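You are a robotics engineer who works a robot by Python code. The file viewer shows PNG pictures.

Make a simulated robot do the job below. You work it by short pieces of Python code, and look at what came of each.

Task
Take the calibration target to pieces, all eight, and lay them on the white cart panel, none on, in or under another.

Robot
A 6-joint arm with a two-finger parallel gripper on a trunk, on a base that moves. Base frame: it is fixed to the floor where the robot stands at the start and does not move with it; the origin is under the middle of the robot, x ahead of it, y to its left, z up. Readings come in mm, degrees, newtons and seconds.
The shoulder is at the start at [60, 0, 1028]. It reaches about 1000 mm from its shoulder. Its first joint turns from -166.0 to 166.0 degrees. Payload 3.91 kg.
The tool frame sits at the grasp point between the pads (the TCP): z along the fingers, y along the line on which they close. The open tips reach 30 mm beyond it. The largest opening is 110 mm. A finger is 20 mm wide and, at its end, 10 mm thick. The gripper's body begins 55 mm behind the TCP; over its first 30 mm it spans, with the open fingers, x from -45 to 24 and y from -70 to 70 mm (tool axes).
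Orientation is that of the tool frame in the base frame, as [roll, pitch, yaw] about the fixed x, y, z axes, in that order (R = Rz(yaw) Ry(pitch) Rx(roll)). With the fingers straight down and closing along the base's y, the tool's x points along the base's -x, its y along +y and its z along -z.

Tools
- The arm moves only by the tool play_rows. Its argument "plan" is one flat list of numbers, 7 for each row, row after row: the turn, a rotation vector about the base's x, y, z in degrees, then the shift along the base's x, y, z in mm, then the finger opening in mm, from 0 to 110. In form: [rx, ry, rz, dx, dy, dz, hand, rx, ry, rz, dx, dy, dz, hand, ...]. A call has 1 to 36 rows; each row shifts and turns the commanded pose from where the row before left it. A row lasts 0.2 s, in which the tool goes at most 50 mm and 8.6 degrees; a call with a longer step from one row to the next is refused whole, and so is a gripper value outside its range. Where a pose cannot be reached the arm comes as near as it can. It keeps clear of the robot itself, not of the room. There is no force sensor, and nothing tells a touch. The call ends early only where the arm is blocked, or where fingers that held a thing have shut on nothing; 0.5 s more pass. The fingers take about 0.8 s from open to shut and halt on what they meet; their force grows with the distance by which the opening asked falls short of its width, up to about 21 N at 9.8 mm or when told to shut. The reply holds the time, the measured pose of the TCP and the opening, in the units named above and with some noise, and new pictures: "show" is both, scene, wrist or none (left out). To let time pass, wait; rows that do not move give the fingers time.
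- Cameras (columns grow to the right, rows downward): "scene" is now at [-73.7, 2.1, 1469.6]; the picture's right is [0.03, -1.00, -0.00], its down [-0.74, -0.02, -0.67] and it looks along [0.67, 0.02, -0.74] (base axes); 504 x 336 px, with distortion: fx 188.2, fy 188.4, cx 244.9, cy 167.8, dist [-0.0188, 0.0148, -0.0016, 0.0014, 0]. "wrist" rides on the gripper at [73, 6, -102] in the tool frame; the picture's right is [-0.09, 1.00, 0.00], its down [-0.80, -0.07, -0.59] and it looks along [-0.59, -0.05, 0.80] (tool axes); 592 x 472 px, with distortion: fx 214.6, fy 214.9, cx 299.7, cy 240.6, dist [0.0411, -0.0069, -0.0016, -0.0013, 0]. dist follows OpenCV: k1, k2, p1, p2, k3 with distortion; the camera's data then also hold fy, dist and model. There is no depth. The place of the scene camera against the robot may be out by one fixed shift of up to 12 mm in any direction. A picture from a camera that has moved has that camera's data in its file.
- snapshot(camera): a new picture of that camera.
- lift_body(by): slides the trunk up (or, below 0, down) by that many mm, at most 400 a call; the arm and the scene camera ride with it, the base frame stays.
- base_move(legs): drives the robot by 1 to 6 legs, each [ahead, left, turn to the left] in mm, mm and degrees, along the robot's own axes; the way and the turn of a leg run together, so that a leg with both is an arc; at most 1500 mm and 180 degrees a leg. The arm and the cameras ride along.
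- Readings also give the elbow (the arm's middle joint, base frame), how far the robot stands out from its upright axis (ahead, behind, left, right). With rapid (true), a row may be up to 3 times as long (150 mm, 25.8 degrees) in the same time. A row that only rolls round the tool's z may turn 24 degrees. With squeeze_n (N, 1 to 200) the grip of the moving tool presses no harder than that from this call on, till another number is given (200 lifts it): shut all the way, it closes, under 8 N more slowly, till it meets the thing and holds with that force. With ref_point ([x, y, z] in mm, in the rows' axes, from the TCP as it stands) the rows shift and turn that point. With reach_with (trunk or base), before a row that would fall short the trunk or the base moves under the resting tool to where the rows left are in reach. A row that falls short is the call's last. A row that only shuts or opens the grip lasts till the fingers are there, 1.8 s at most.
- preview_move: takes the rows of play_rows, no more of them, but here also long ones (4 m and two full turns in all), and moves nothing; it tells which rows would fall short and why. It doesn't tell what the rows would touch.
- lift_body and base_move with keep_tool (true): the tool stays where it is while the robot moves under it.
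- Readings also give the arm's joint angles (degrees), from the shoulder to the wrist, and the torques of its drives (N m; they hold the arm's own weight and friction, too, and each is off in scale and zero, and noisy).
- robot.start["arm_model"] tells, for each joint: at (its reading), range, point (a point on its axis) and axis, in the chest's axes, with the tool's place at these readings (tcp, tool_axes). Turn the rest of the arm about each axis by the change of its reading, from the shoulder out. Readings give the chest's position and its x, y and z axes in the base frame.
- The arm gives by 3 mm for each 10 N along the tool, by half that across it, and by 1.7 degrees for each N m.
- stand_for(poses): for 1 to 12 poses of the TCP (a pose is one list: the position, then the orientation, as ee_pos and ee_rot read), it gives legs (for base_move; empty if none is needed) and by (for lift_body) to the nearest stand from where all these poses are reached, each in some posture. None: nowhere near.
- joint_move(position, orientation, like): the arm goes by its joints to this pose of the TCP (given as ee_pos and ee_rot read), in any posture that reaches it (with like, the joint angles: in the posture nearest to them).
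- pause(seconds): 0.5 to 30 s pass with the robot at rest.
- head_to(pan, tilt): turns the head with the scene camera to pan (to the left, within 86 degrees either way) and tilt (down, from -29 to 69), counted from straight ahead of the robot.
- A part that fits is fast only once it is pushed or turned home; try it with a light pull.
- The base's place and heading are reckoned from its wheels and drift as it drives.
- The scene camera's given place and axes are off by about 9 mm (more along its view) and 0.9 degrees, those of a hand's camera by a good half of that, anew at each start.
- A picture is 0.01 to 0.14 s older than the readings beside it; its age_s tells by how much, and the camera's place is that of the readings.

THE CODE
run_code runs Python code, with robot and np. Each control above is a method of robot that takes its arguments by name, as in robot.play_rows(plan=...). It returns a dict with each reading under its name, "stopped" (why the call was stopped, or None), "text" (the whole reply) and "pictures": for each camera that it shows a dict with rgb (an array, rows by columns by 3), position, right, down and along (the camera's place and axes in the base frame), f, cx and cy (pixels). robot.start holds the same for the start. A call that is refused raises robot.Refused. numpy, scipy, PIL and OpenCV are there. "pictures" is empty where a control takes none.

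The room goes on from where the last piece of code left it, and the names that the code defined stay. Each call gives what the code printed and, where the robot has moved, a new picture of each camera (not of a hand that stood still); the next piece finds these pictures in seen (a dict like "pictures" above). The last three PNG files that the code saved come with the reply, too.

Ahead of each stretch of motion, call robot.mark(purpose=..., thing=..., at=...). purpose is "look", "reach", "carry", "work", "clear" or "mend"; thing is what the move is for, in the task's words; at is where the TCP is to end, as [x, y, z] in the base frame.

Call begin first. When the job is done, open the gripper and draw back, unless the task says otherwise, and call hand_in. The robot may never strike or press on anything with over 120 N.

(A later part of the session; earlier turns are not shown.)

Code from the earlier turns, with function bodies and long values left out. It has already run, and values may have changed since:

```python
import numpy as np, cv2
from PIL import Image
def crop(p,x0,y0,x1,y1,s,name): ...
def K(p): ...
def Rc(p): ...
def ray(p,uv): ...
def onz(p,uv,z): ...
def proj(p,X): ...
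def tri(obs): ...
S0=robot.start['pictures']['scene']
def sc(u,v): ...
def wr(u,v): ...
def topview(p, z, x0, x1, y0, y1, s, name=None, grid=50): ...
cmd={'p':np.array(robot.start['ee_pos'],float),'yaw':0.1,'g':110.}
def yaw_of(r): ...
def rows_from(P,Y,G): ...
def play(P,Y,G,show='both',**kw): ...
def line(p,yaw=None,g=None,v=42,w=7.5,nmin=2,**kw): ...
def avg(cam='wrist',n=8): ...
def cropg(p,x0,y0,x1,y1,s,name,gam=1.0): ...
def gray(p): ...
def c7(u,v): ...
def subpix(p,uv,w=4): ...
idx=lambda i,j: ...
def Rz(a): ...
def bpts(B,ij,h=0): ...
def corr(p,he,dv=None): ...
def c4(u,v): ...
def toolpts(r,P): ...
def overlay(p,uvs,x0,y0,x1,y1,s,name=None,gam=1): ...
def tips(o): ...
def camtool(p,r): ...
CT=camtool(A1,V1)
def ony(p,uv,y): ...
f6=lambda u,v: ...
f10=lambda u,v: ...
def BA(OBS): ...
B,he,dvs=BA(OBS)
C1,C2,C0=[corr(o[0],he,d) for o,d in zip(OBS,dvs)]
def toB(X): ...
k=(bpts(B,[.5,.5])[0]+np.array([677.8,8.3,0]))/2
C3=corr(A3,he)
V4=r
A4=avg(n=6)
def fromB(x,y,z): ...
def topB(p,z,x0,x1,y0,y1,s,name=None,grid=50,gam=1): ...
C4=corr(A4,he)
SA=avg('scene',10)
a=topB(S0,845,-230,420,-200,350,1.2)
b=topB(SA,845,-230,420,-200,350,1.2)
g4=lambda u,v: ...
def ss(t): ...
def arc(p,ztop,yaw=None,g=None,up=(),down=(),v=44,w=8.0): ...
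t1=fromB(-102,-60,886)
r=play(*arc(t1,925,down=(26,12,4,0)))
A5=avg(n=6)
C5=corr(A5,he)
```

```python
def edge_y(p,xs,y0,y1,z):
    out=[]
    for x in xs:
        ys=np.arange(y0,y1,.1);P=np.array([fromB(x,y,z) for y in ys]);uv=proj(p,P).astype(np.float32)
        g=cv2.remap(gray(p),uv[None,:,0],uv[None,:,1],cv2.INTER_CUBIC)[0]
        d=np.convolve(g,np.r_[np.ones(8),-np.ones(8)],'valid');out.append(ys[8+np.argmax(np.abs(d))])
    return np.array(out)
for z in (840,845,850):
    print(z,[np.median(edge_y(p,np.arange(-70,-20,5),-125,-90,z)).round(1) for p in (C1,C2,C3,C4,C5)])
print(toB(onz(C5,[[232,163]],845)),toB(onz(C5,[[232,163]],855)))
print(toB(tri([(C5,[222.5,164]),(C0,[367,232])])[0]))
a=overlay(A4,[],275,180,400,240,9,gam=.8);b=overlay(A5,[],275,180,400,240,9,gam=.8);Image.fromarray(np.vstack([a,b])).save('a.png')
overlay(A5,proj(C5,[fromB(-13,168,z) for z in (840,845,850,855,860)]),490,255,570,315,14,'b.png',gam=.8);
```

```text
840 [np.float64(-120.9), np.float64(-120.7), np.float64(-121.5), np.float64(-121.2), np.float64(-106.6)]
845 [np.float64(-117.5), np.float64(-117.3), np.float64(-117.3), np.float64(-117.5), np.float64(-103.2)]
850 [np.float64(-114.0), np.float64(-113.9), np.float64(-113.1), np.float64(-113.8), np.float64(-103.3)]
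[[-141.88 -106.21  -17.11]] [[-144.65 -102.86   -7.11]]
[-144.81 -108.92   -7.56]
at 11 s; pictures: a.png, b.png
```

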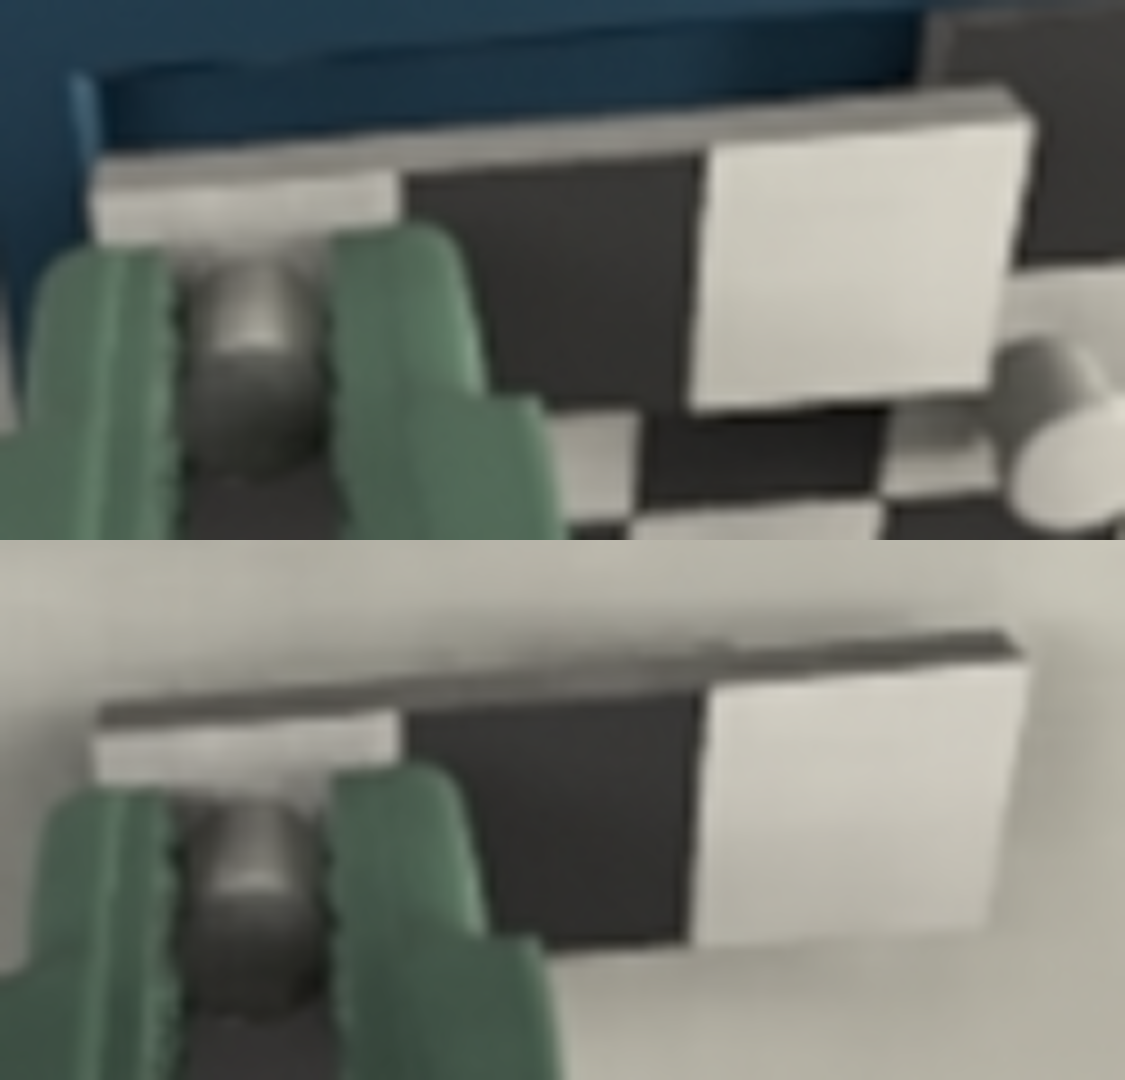

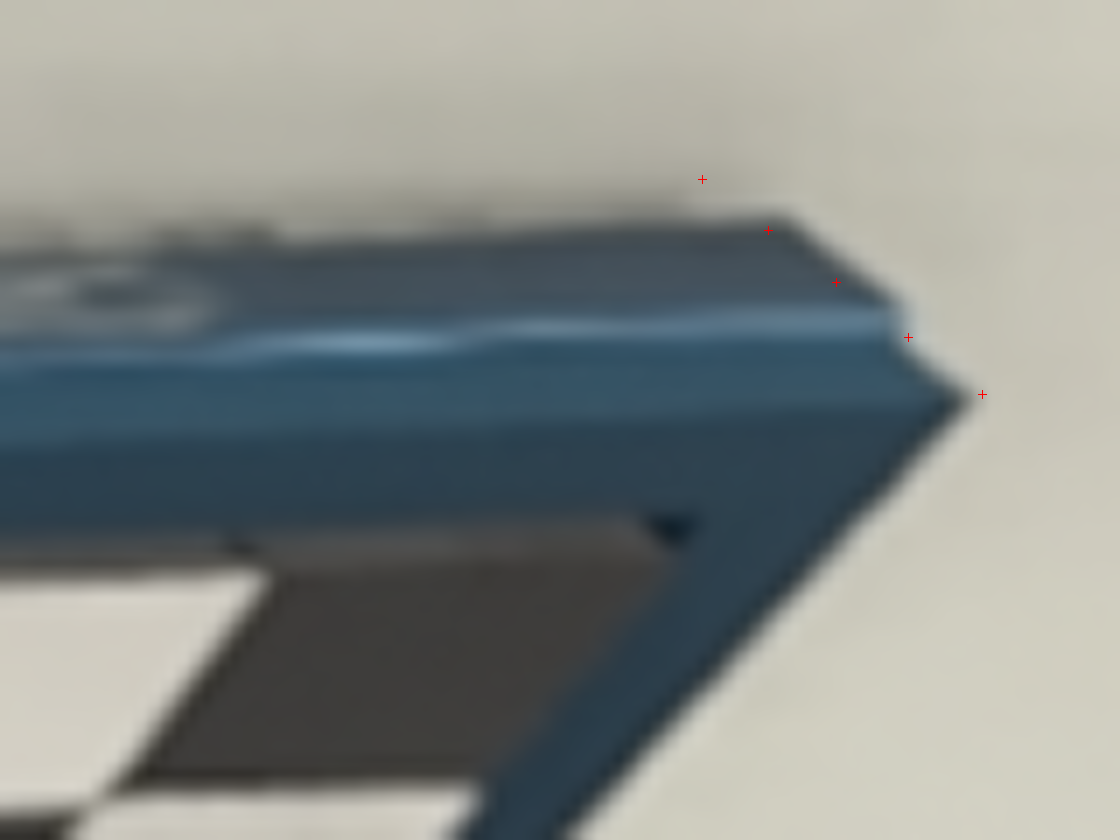

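```python
robot.mark(purpose='clear',thing='calibration target piece 1',at=(t1+[0,0,30]).tolist())
r=play([t1],[21],[32],show='wrist');A6=avg(n=4);print(r['joint torques'])
a=overlay(A5,[],275,180,400,240,9,gam=.8);b=overlay(A6,[],275,180,400,240,9,gam=.8);Image.fromarray(np.vstack([a,b])).save('a.png')
def knob(i,j,z=895.5):
    k=bpts(B,[i+.5,j+.5])[0];k[2]=z;k[:2]+=[0,-.6];return k
k2=knob(4,0)
robot.mark(purpose='reach',thing='calibration target piece 2',at=k2.tolist())
r=play(*arc(k2,935,up=(896,916),down=(30,)))
V7=r;A7=avg(n=8);C7=corr(A7,he)
topB(C7,862,-30,160,-30,185,5.5,'b.png',grid=0,gam=.55);
```

```text
t 11.8 pos [597.0, -100.4, 886.2] rot [-179.9, -0.1, -159.1] yaw 20.9 open 31.4 stopped None | cmd [ 597.4  -100.97  886.  ] 21.0 rows 1
[0.56, -22.65, -0.23, -5.95, -0.86, 0.01, -0.14]
t 14.2 pos [773.6, 46.1, 924.9] rot [-179.8, -0.2, -159.1] yaw 20.9 open 31.4 stopped None | cmd [775.28  44.28 925.5 ] 21.0 rows 9
at 14 s; pictures: scene, wrist, a.png, b.png
```

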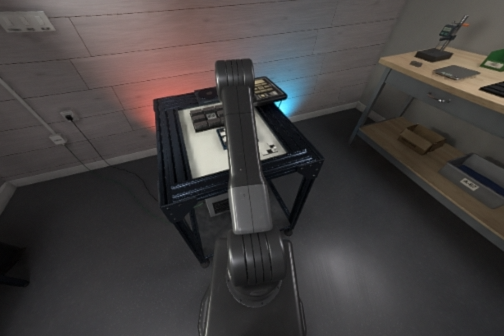

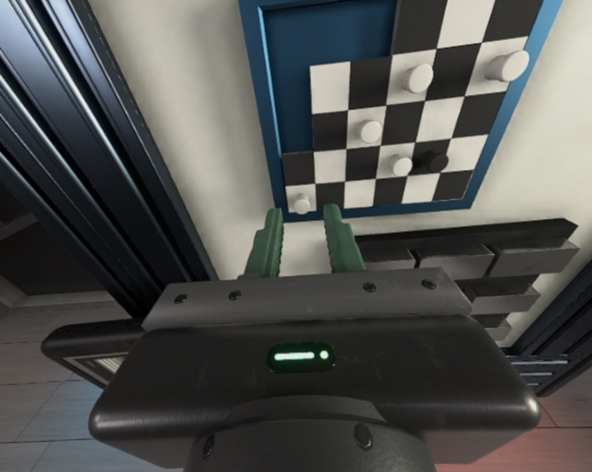

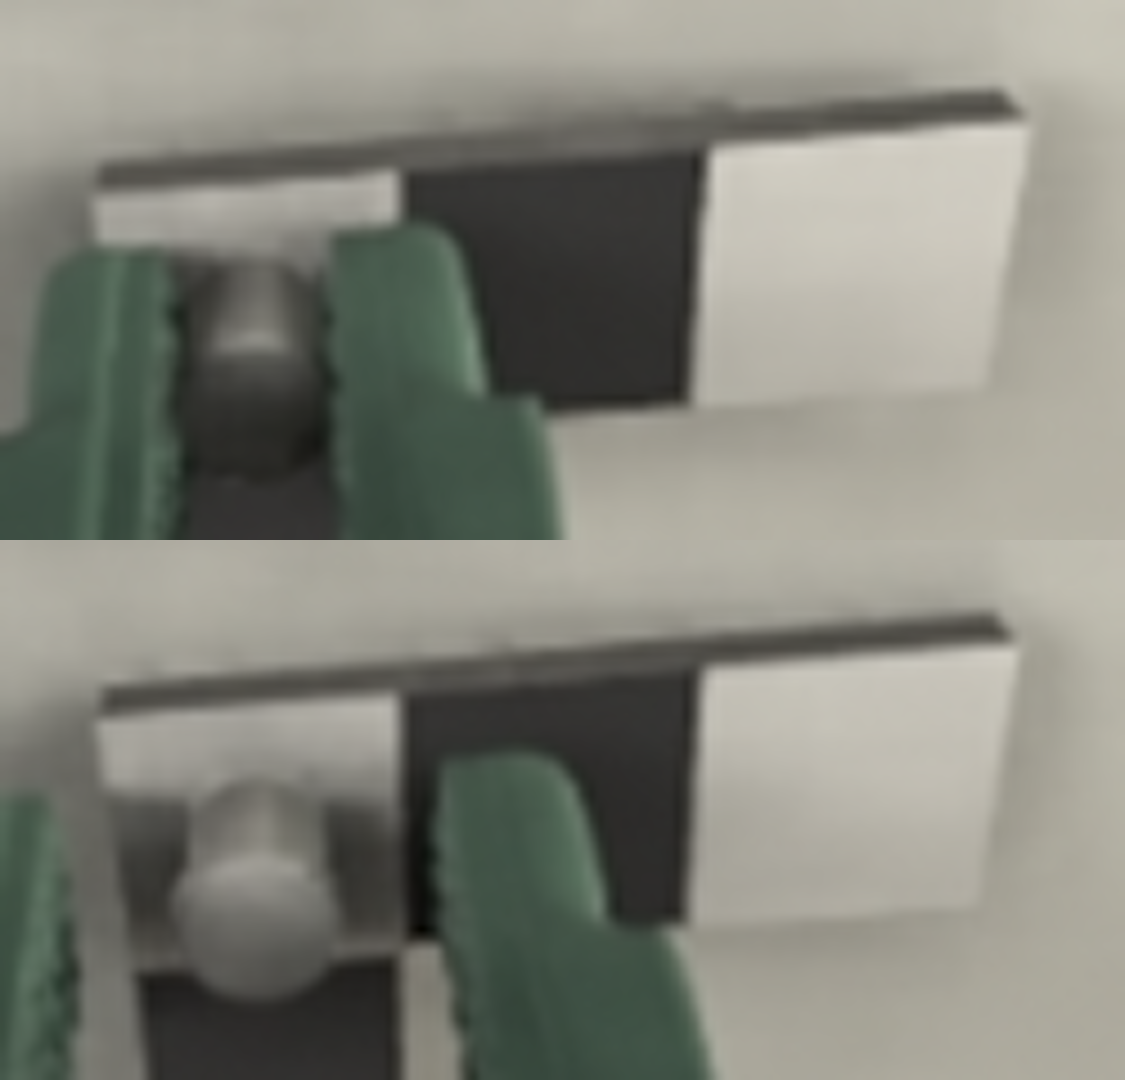

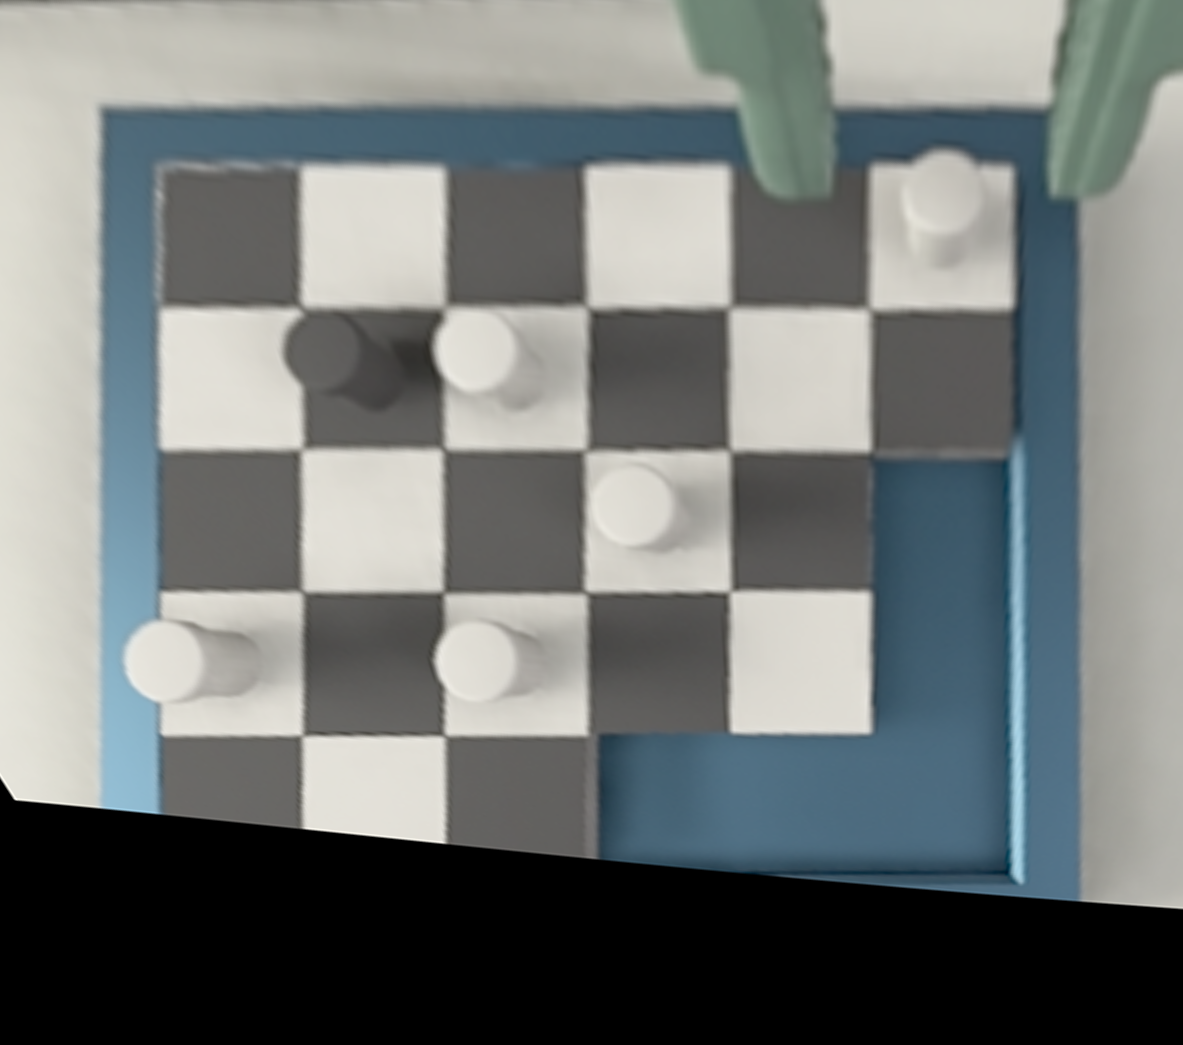

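```python
def pick(k,name,lift=24):
    y=cmd['yaw'];g=cmd['g'];p0=cmd['p']
    if p0[2]-k[2]>1:
        play([[*(p0[:2]*.3+k[:2]*.7),k[2]+20],k+[0,0,8],k+[0,0,2],k],[y]*4,[g]*4,show='none')
    r=play([k],[y],[0],show='wrist');G=avg(n=4)
    assert 9<r['opening']<16
    robot.mark(purpose='carry',thing=name,at=(k+[0,0,lift]).tolist())
    r=play([k+[0,0,z] for z in (2,7,15,lift)],[y]*4,[0]*4)
    return G,r,avg(n=6)
k2=k2+[.8,0,0]
G2,V8,A8=pick(k2,'calibration target piece 2')
cropg(A8,200,0,560,290,4,'a.png',.7);topB(corr(A8,he),886,-30,160,-30,185,4,'b.png',grid=26,gam=.6);
```

```text
t 15.4 pos [777.1, 45.5, 894.4] rot [-179.8, -0.1, -159.1] yaw 20.9 open 31.4 stopped None | cmd [776.08  44.28 895.5 ] 21.0 rows 4
t 16.4 pos [777.1, 45.8, 894.4] rot [-179.8, -0.2, -159.1] yaw 20.9 open 12.6 stopped None | cmd [776.08  44.28 895.5 ] 21.0 rows 1
t 17.8 pos [776.1, 45.7, 919.6] rot [-179.8, -0.2, -159.1] yaw 20.9 open 12.6 stopped None | cmd [776.08  44.28 919.5 ] 21.0 rows 4
at 18 s; pictures: scene, wrist, a.png, b.png
```

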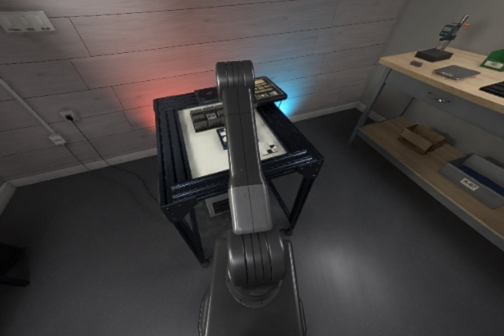

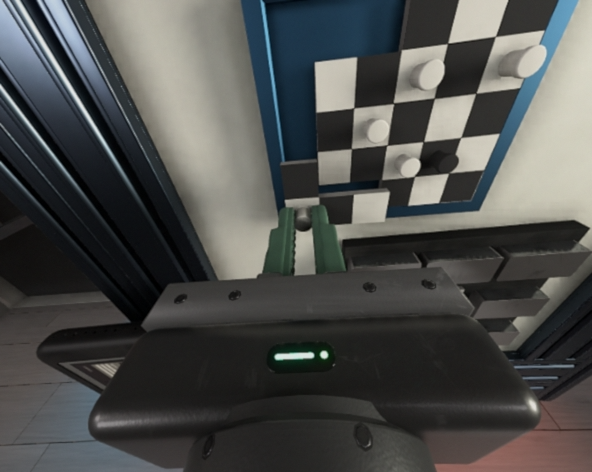

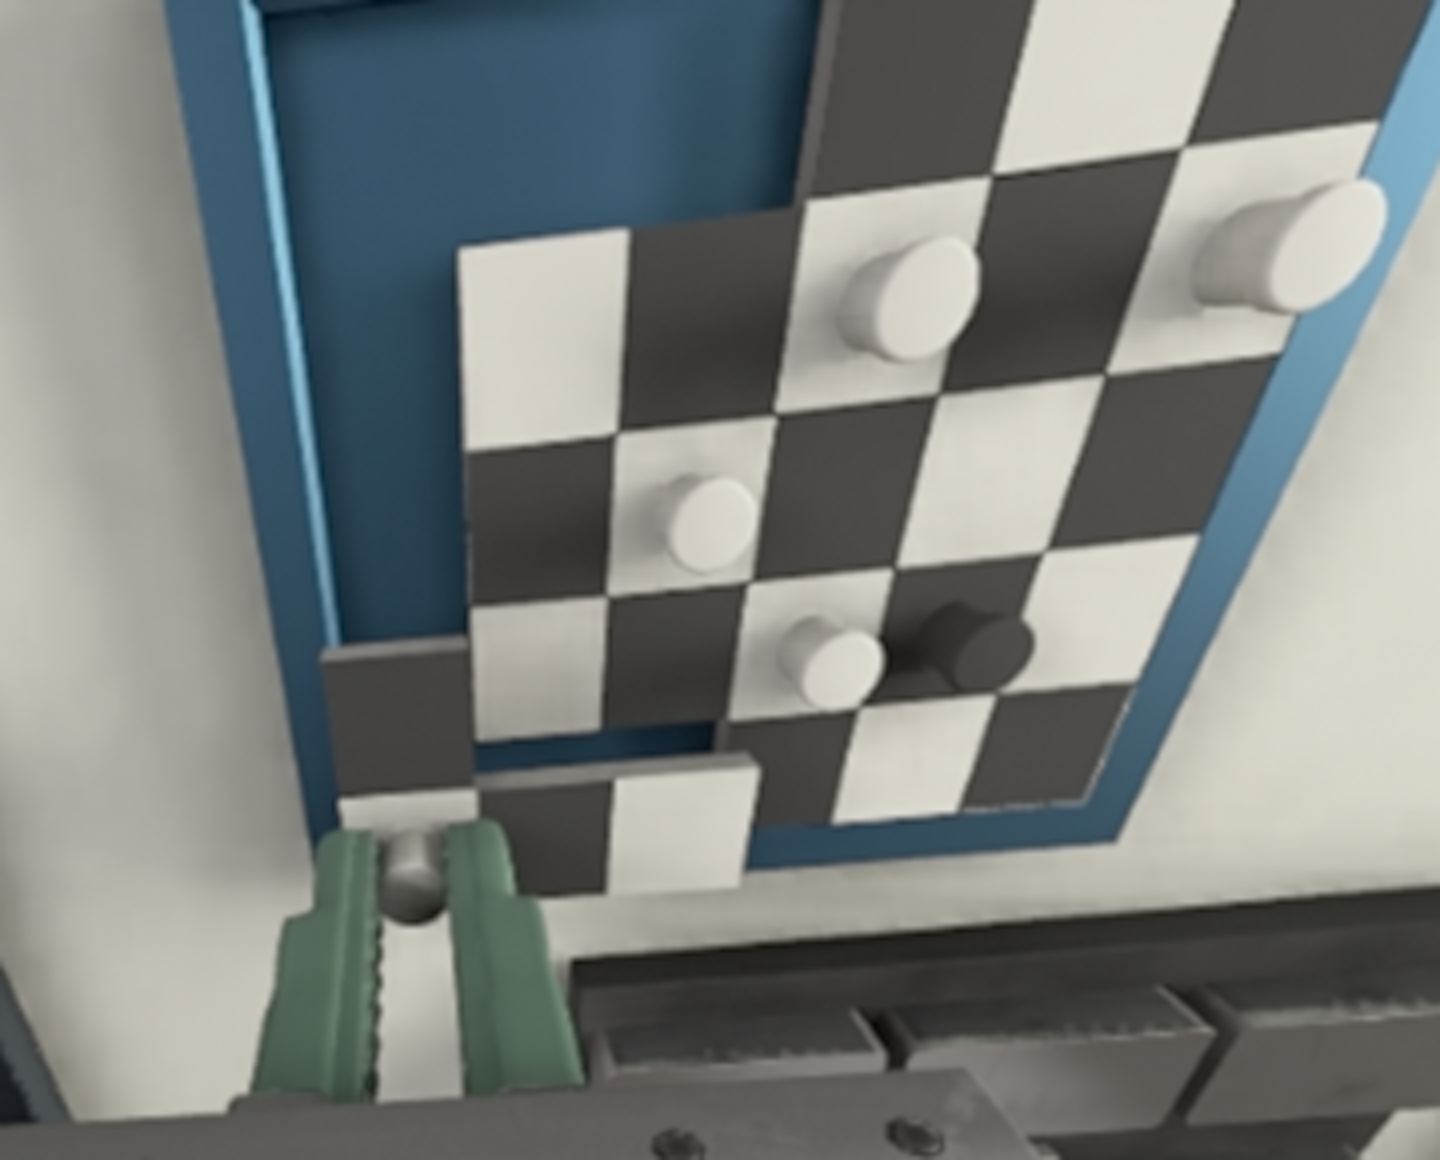

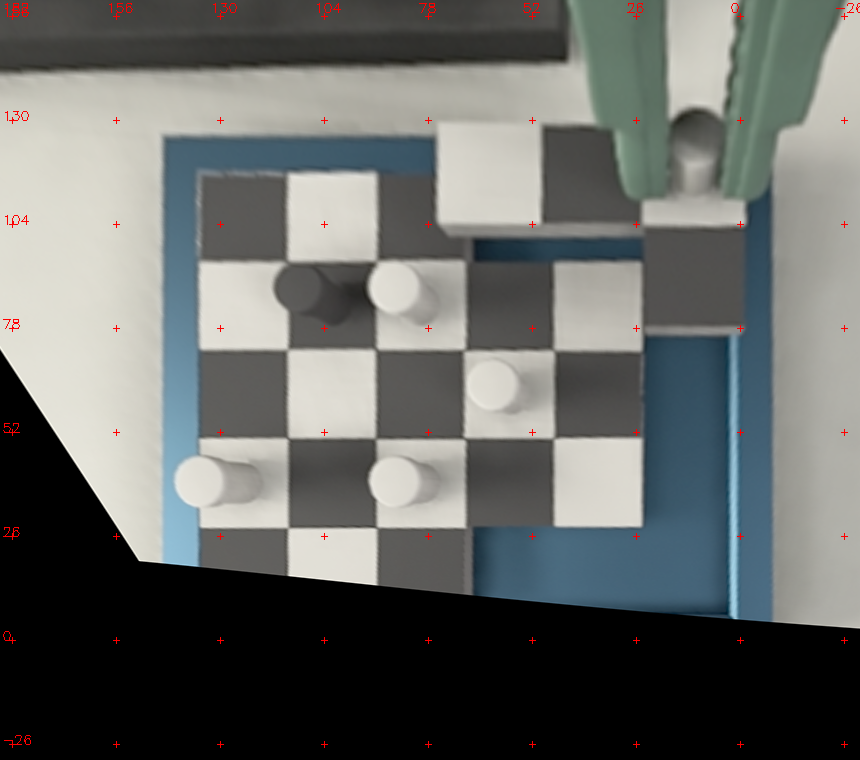

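```python
def place(t,name,yaw=None,ztop=940,up=(931,)):
    robot.mark(purpose='carry',thing=name,at=t.tolist())
    r=play(*arc(t,ztop,yaw=yaw,up=up,down=(40,18,6,1.5,0)),show='wrist');print(r['joint torques'])
    return r,avg(n=4)
def release(t,name,g=32):
    a0=avg(n=4)
    robot.mark(purpose='clear',thing=name,at=(t+[0,0,33]).tolist())
    r=play([t],[cmd['yaw']],[g],show='wrist');a1=avg(n=4);print(r['joint torques'])
    a=overlay(a0,[],210,120,410,270,5,gam=.8);b=overlay(a1,[],210,120,410,270,5,gam=.8);Image.fromarray(np.hstack([a,b])).save('a.png')
    return a0,a1
t2=fromB(-62,42,883)
place(t2,'calibration target piece 2')
R2=release(t2,'calibration target piece 2')
k3=knob(2,2)
robot.mark(purpose='reach',thing='calibration target piece 3',at=k3.tolist())
V9=play(*arc(k3,932,up=(894,916),down=(30,)));A9=avg(n=8);C9=corr(A9,he)
topB(C9,862,-30,160,-30,185,5,'b.png',grid=26,gam=.6);
```

```text
t 20.1 pos [597.8, 10.7, 882.9] rot [-179.8, -0.2, -159.1] yaw 20.9 open 12.6 stopped None | cmd [598.43   8.59 883.  ] 21.0 rows 11
[0.31, -22.77, -0.07, -5.75, -0.92, -0.03, -0.1]
t 21.1 pos [598.1, 9.7, 883.8] rot [-179.8, -0.2, -159.1] yaw 20.9 open 31.6 stopped None | cmd [598.43   8.59 883.  ] 21.0 rows 1
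[0.62, -22.24, -0.39, -5.96, -0.86, 0.1, -0.15]
t 23.1 pos [707.3, 75.2, 925.5] rot [-179.9, -0.4, -159.3] yaw 20.7 open 31.6 stopped None | cmd [708.64  74.13 925.5 ] 21.0 rows 7
at 23 s; pictures: scene, wrist, a.png, b.png
```

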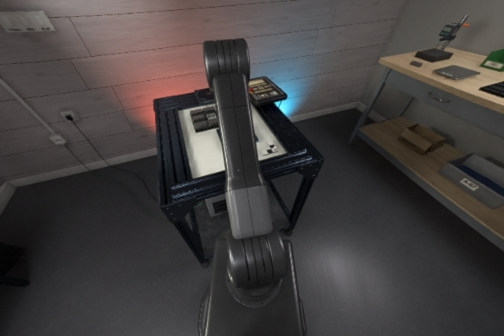

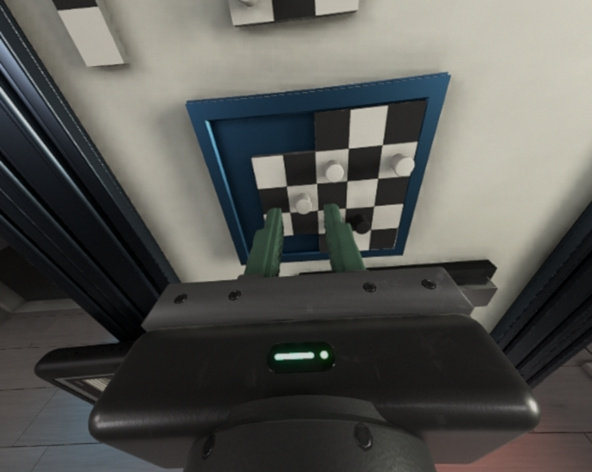

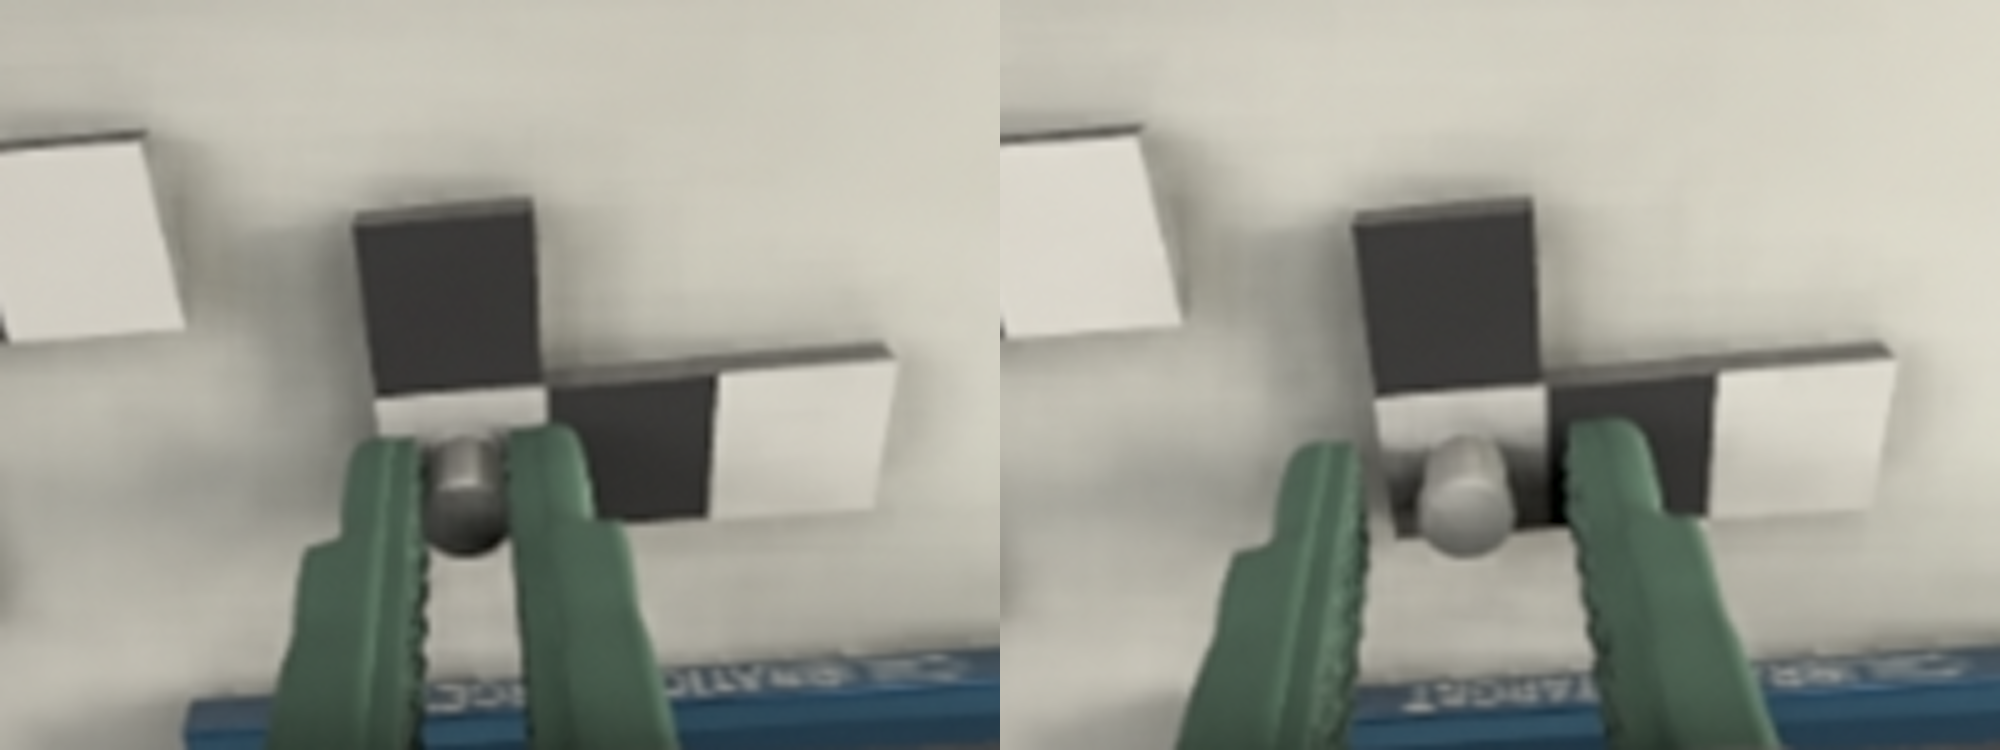

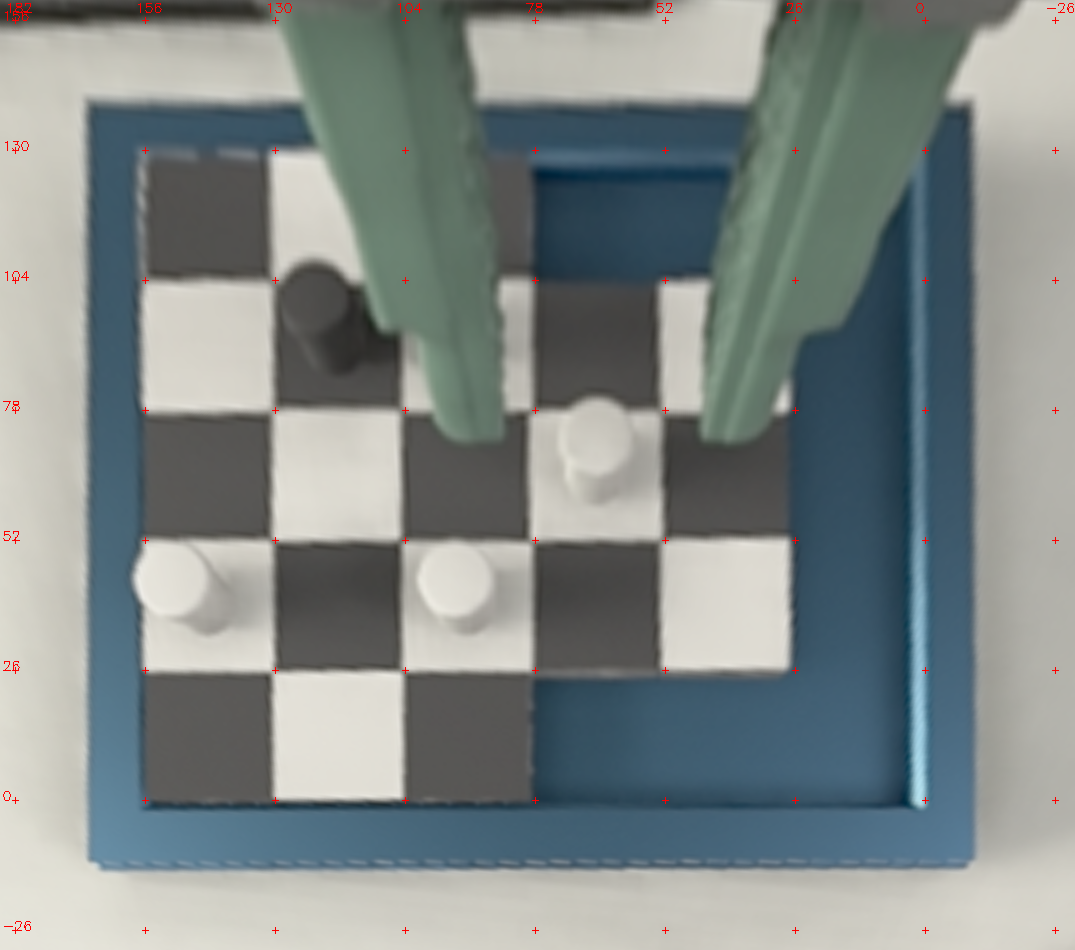

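```python
G3,V10,A10=pick(k3,'calibration target piece 3',lift=26)
cropg(A10,170,40,500,290,4,'a.png',.7);topB(corr(A10,he),888,-30,160,-30,185,4,'b.png',grid=26,gam=.6);
```

```text
t 24.3 pos [706.1, 75.3, 895.0] rot [-179.9, -0.4, -159.3] yaw 20.7 open 31.6 stopped None | cmd [708.64  74.13 895.5 ] 21.0 rows 4
t 25.3 pos [706.0, 75.0, 895.2] rot [-179.9, -0.4, -159.3] yaw 20.7 open 12.6 stopped None | cmd [708.64  74.13 895.5 ] 21.0 rows 1
t 26.6 pos [706.8, 74.8, 921.3] rot [-179.9, -0.4, -159.3] yaw 20.7 open 12.6 stopped None | cmd [708.64  74.13 921.5 ] 21.0 rows 4
at 27 s; pictures: scene, wrist, a.png, b.png
```

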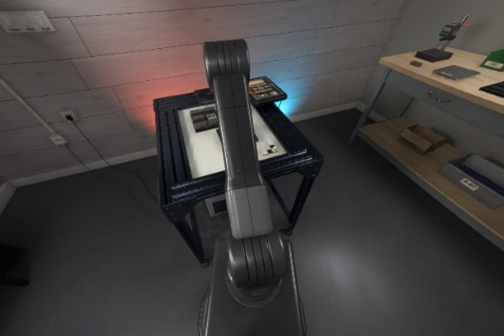

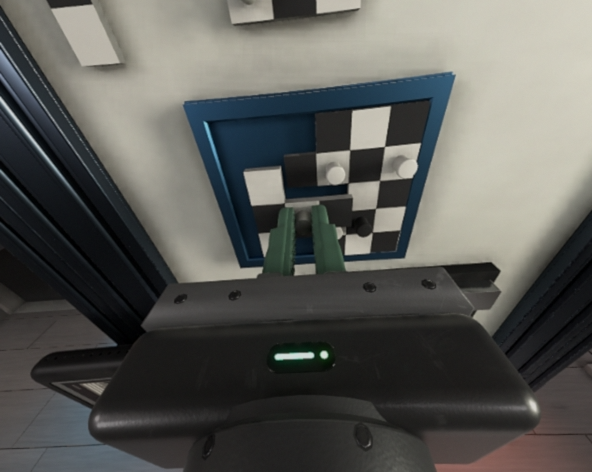

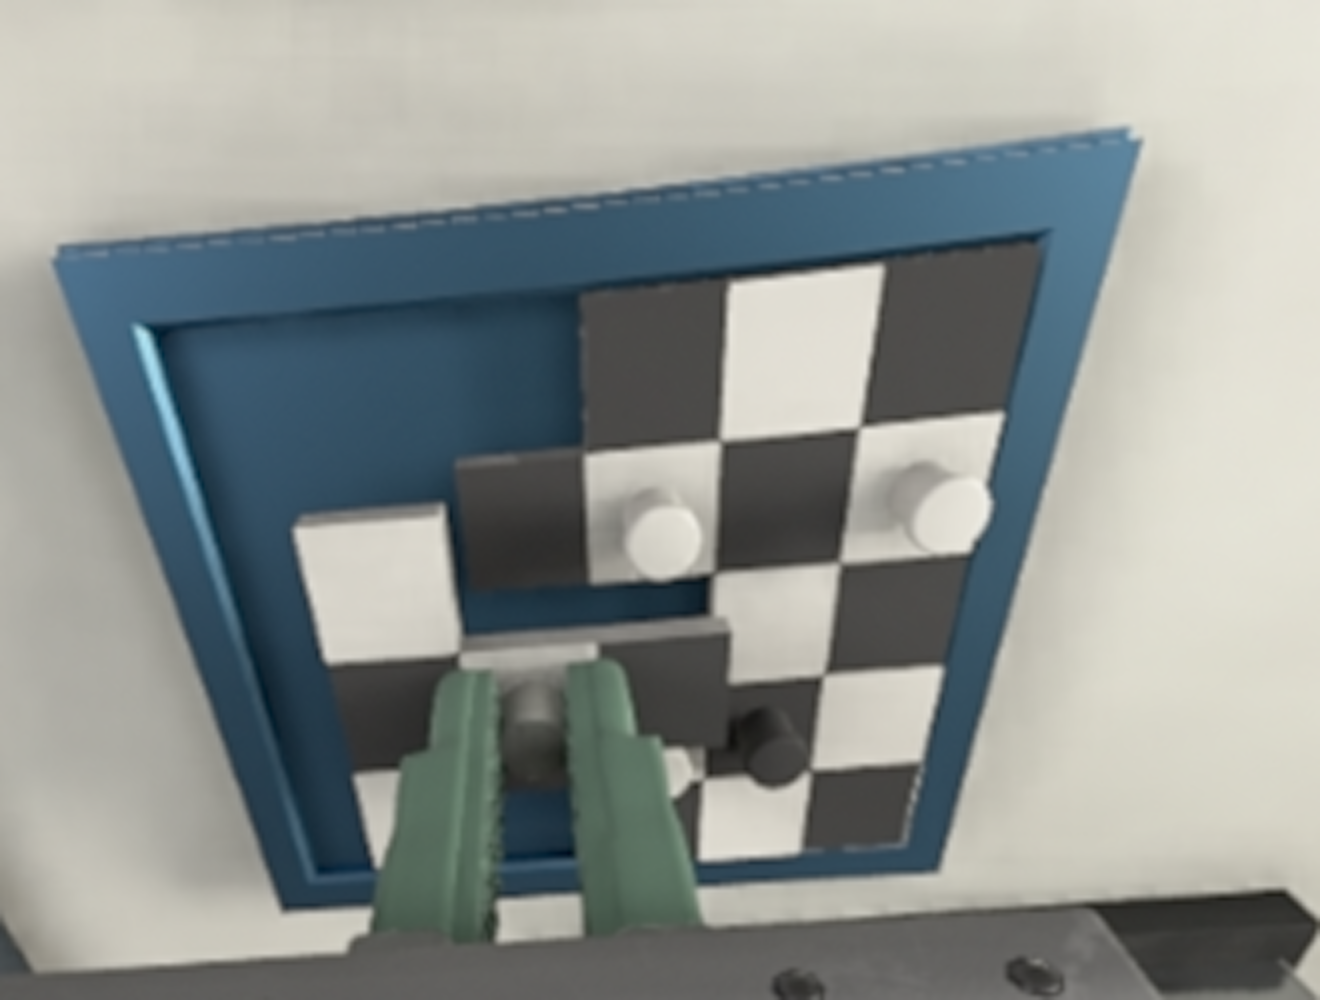

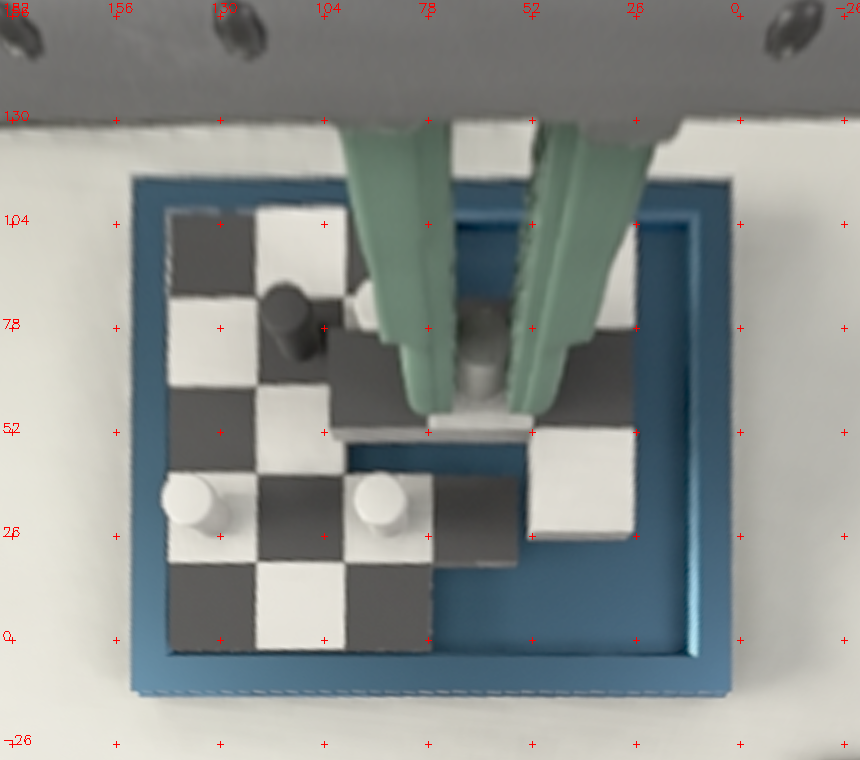

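```python
t3=fromB(-76,170,883.3)
place(t3,'calibration target piece 3',up=(932,))
R3=release(t3,'calibration target piece 3')
k4=knob(1,3)+[1,-.3,0]
robot.mark(purpose='reach',thing='calibration target piece 4',at=k4.tolist())
V11=play(*arc(k4,932,up=(894,916),down=(30,)));A11=avg(n=8);C11=corr(A11,he)
topB(C11,862,-30,160,-30,185,5,'b.png',grid=26,gam=.6);
```

```text
t 29.9 pos [539.5, 123.6, 884.2] rot [-179.9, -0.4, -159.3] yaw 20.7 open 12.6 stopped None | cmd [539.75 123.2  883.3 ] 21.0 rows 11
[0.58, -21.19, -0.3, -5.21, -0.81, -0.01, -0.14]
t 30.7 pos [539.2, 123.8, 883.8] rot [-179.7, 0.0, -159.0] yaw 21.0 open 31.6 stopped None | cmd [539.75 123.2  883.3 ] 21.0 rows 1
[0.61, -20.67, -0.73, -5.41, -0.82, 0.06, -0.14]
t 32.6 pos [673.6, 88.9, 925.5] rot [-179.9, -0.2, -159.1] yaw 20.9 open 31.6 stopped None | cmd [676.32  88.76 925.5 ] 21.0 rows 7
at 33 s; pictures: scene, wrist, a.png, b.png
```

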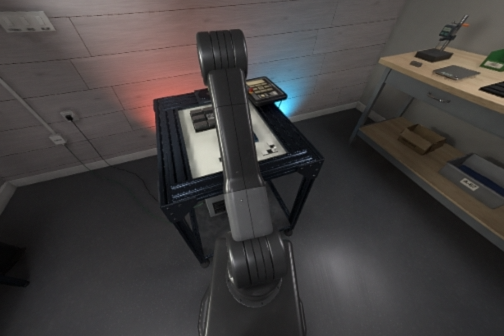

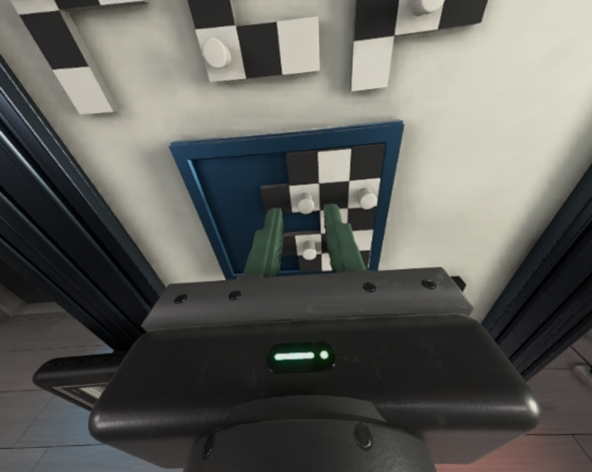

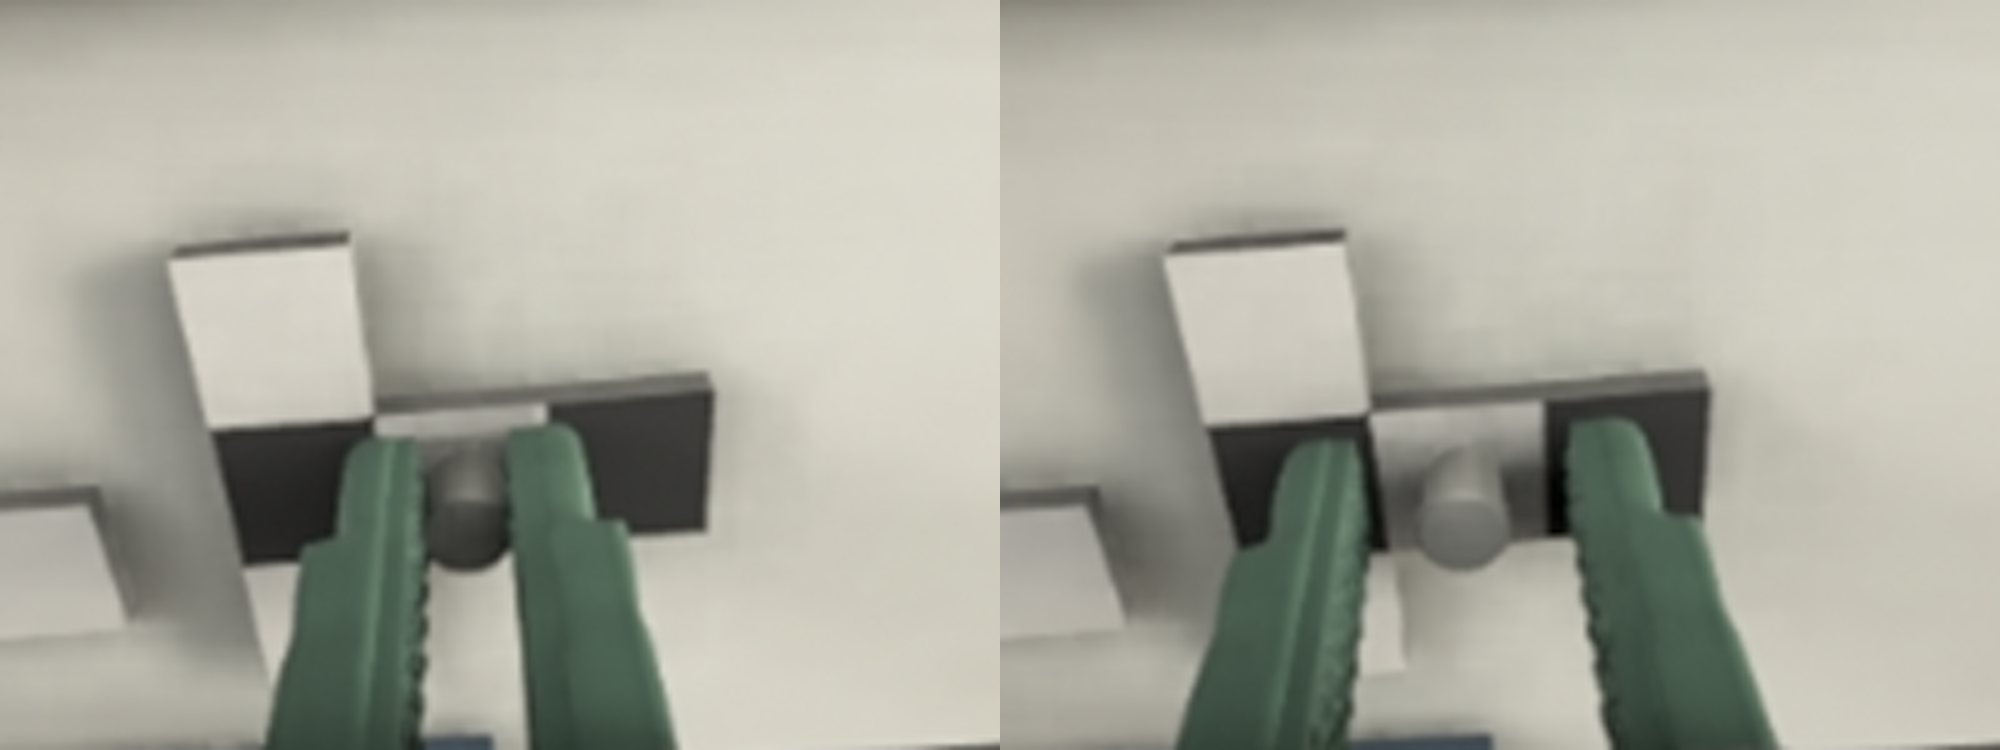

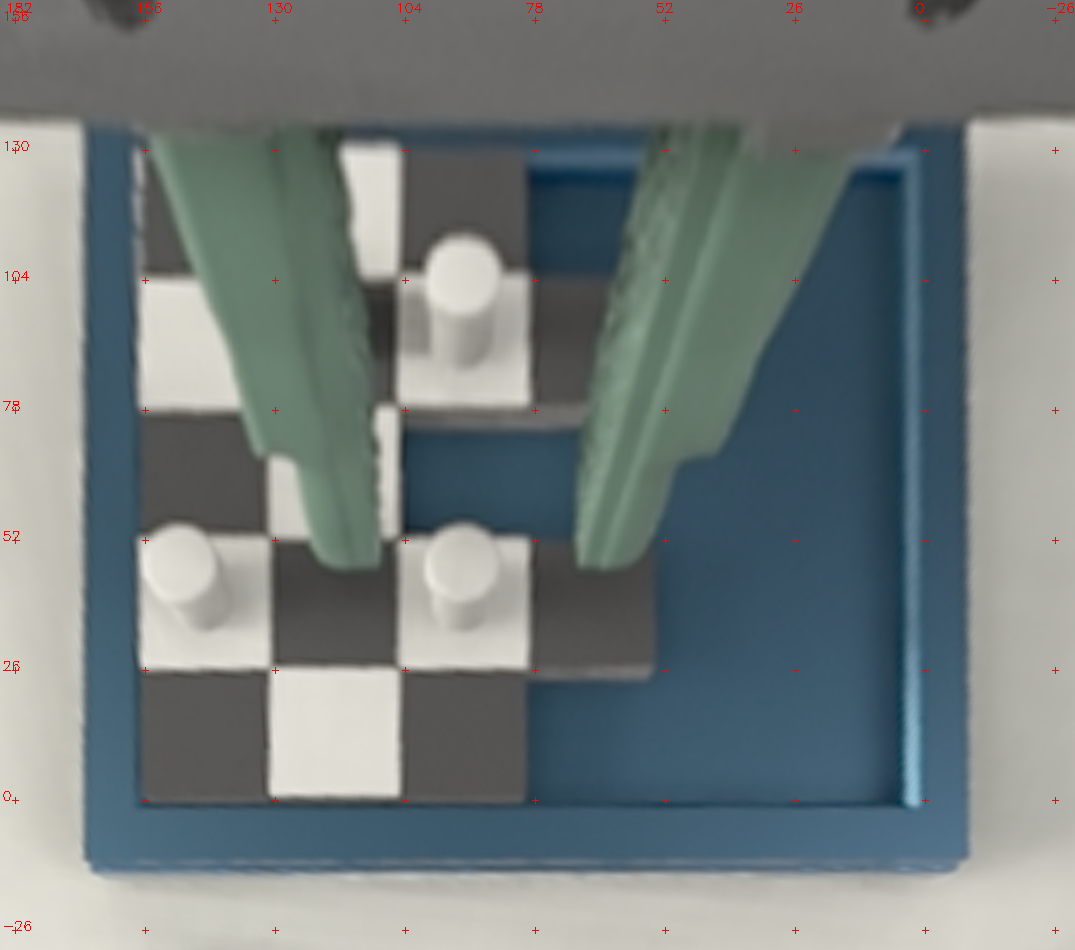

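```python
CTc=corr(CT,he)
def aim(uv,ztop=877):
    d=ray(CTc,[uv])[0];o=CTc['position'];X=o+d*((cmd['p'][2]-ztop-o[2])/d[2])
    off=Rz(cmd['yaw']-.1)@np.array([-X[0],X[1],0]);print('tool offset',X[:2]);k=cmd['p']+off;k[2]=895.5;return k
uv=proj(C11,fromB(160-562/5,185-463/5,862))[0];print(uv)
k4=aim(uv)
G4,V12,A12=pick(k4,'calibration target piece 4',lift=26)
cropg(A12,170,40,500,290,4,'a.png',.7);topB(corr(A12,he),888,-30,160,-30,185,4,'b.png',grid=26,gam=.6);
```

```text
[305.24 206.36]
tool offset [-1.01  2.08]
t 33.6 pos [675.3, 91.6, 895.0] rot [-179.9, -0.2, -159.1] yaw 20.9 open 31.6 stopped None | cmd [676.52  91.06 895.5 ] 21.0 rows 4
t 34.4 pos [673.8, 92.3, 896.4] rot [-179.9, -0.2, -159.1] yaw 20.9 open 12.9 stopped None | cmd [676.52  91.06 895.5 ] 21.0 rows 1
t 35.6 pos [677.1, 91.6, 922.3] rot [-179.9, -0.2, -159.1] yaw 20.9 open 12.9 stopped None | cmd [676.52  91.06 921.5 ] 21.0 rows 4
at 36 s; pictures: scene, wrist, a.png, b.png
```

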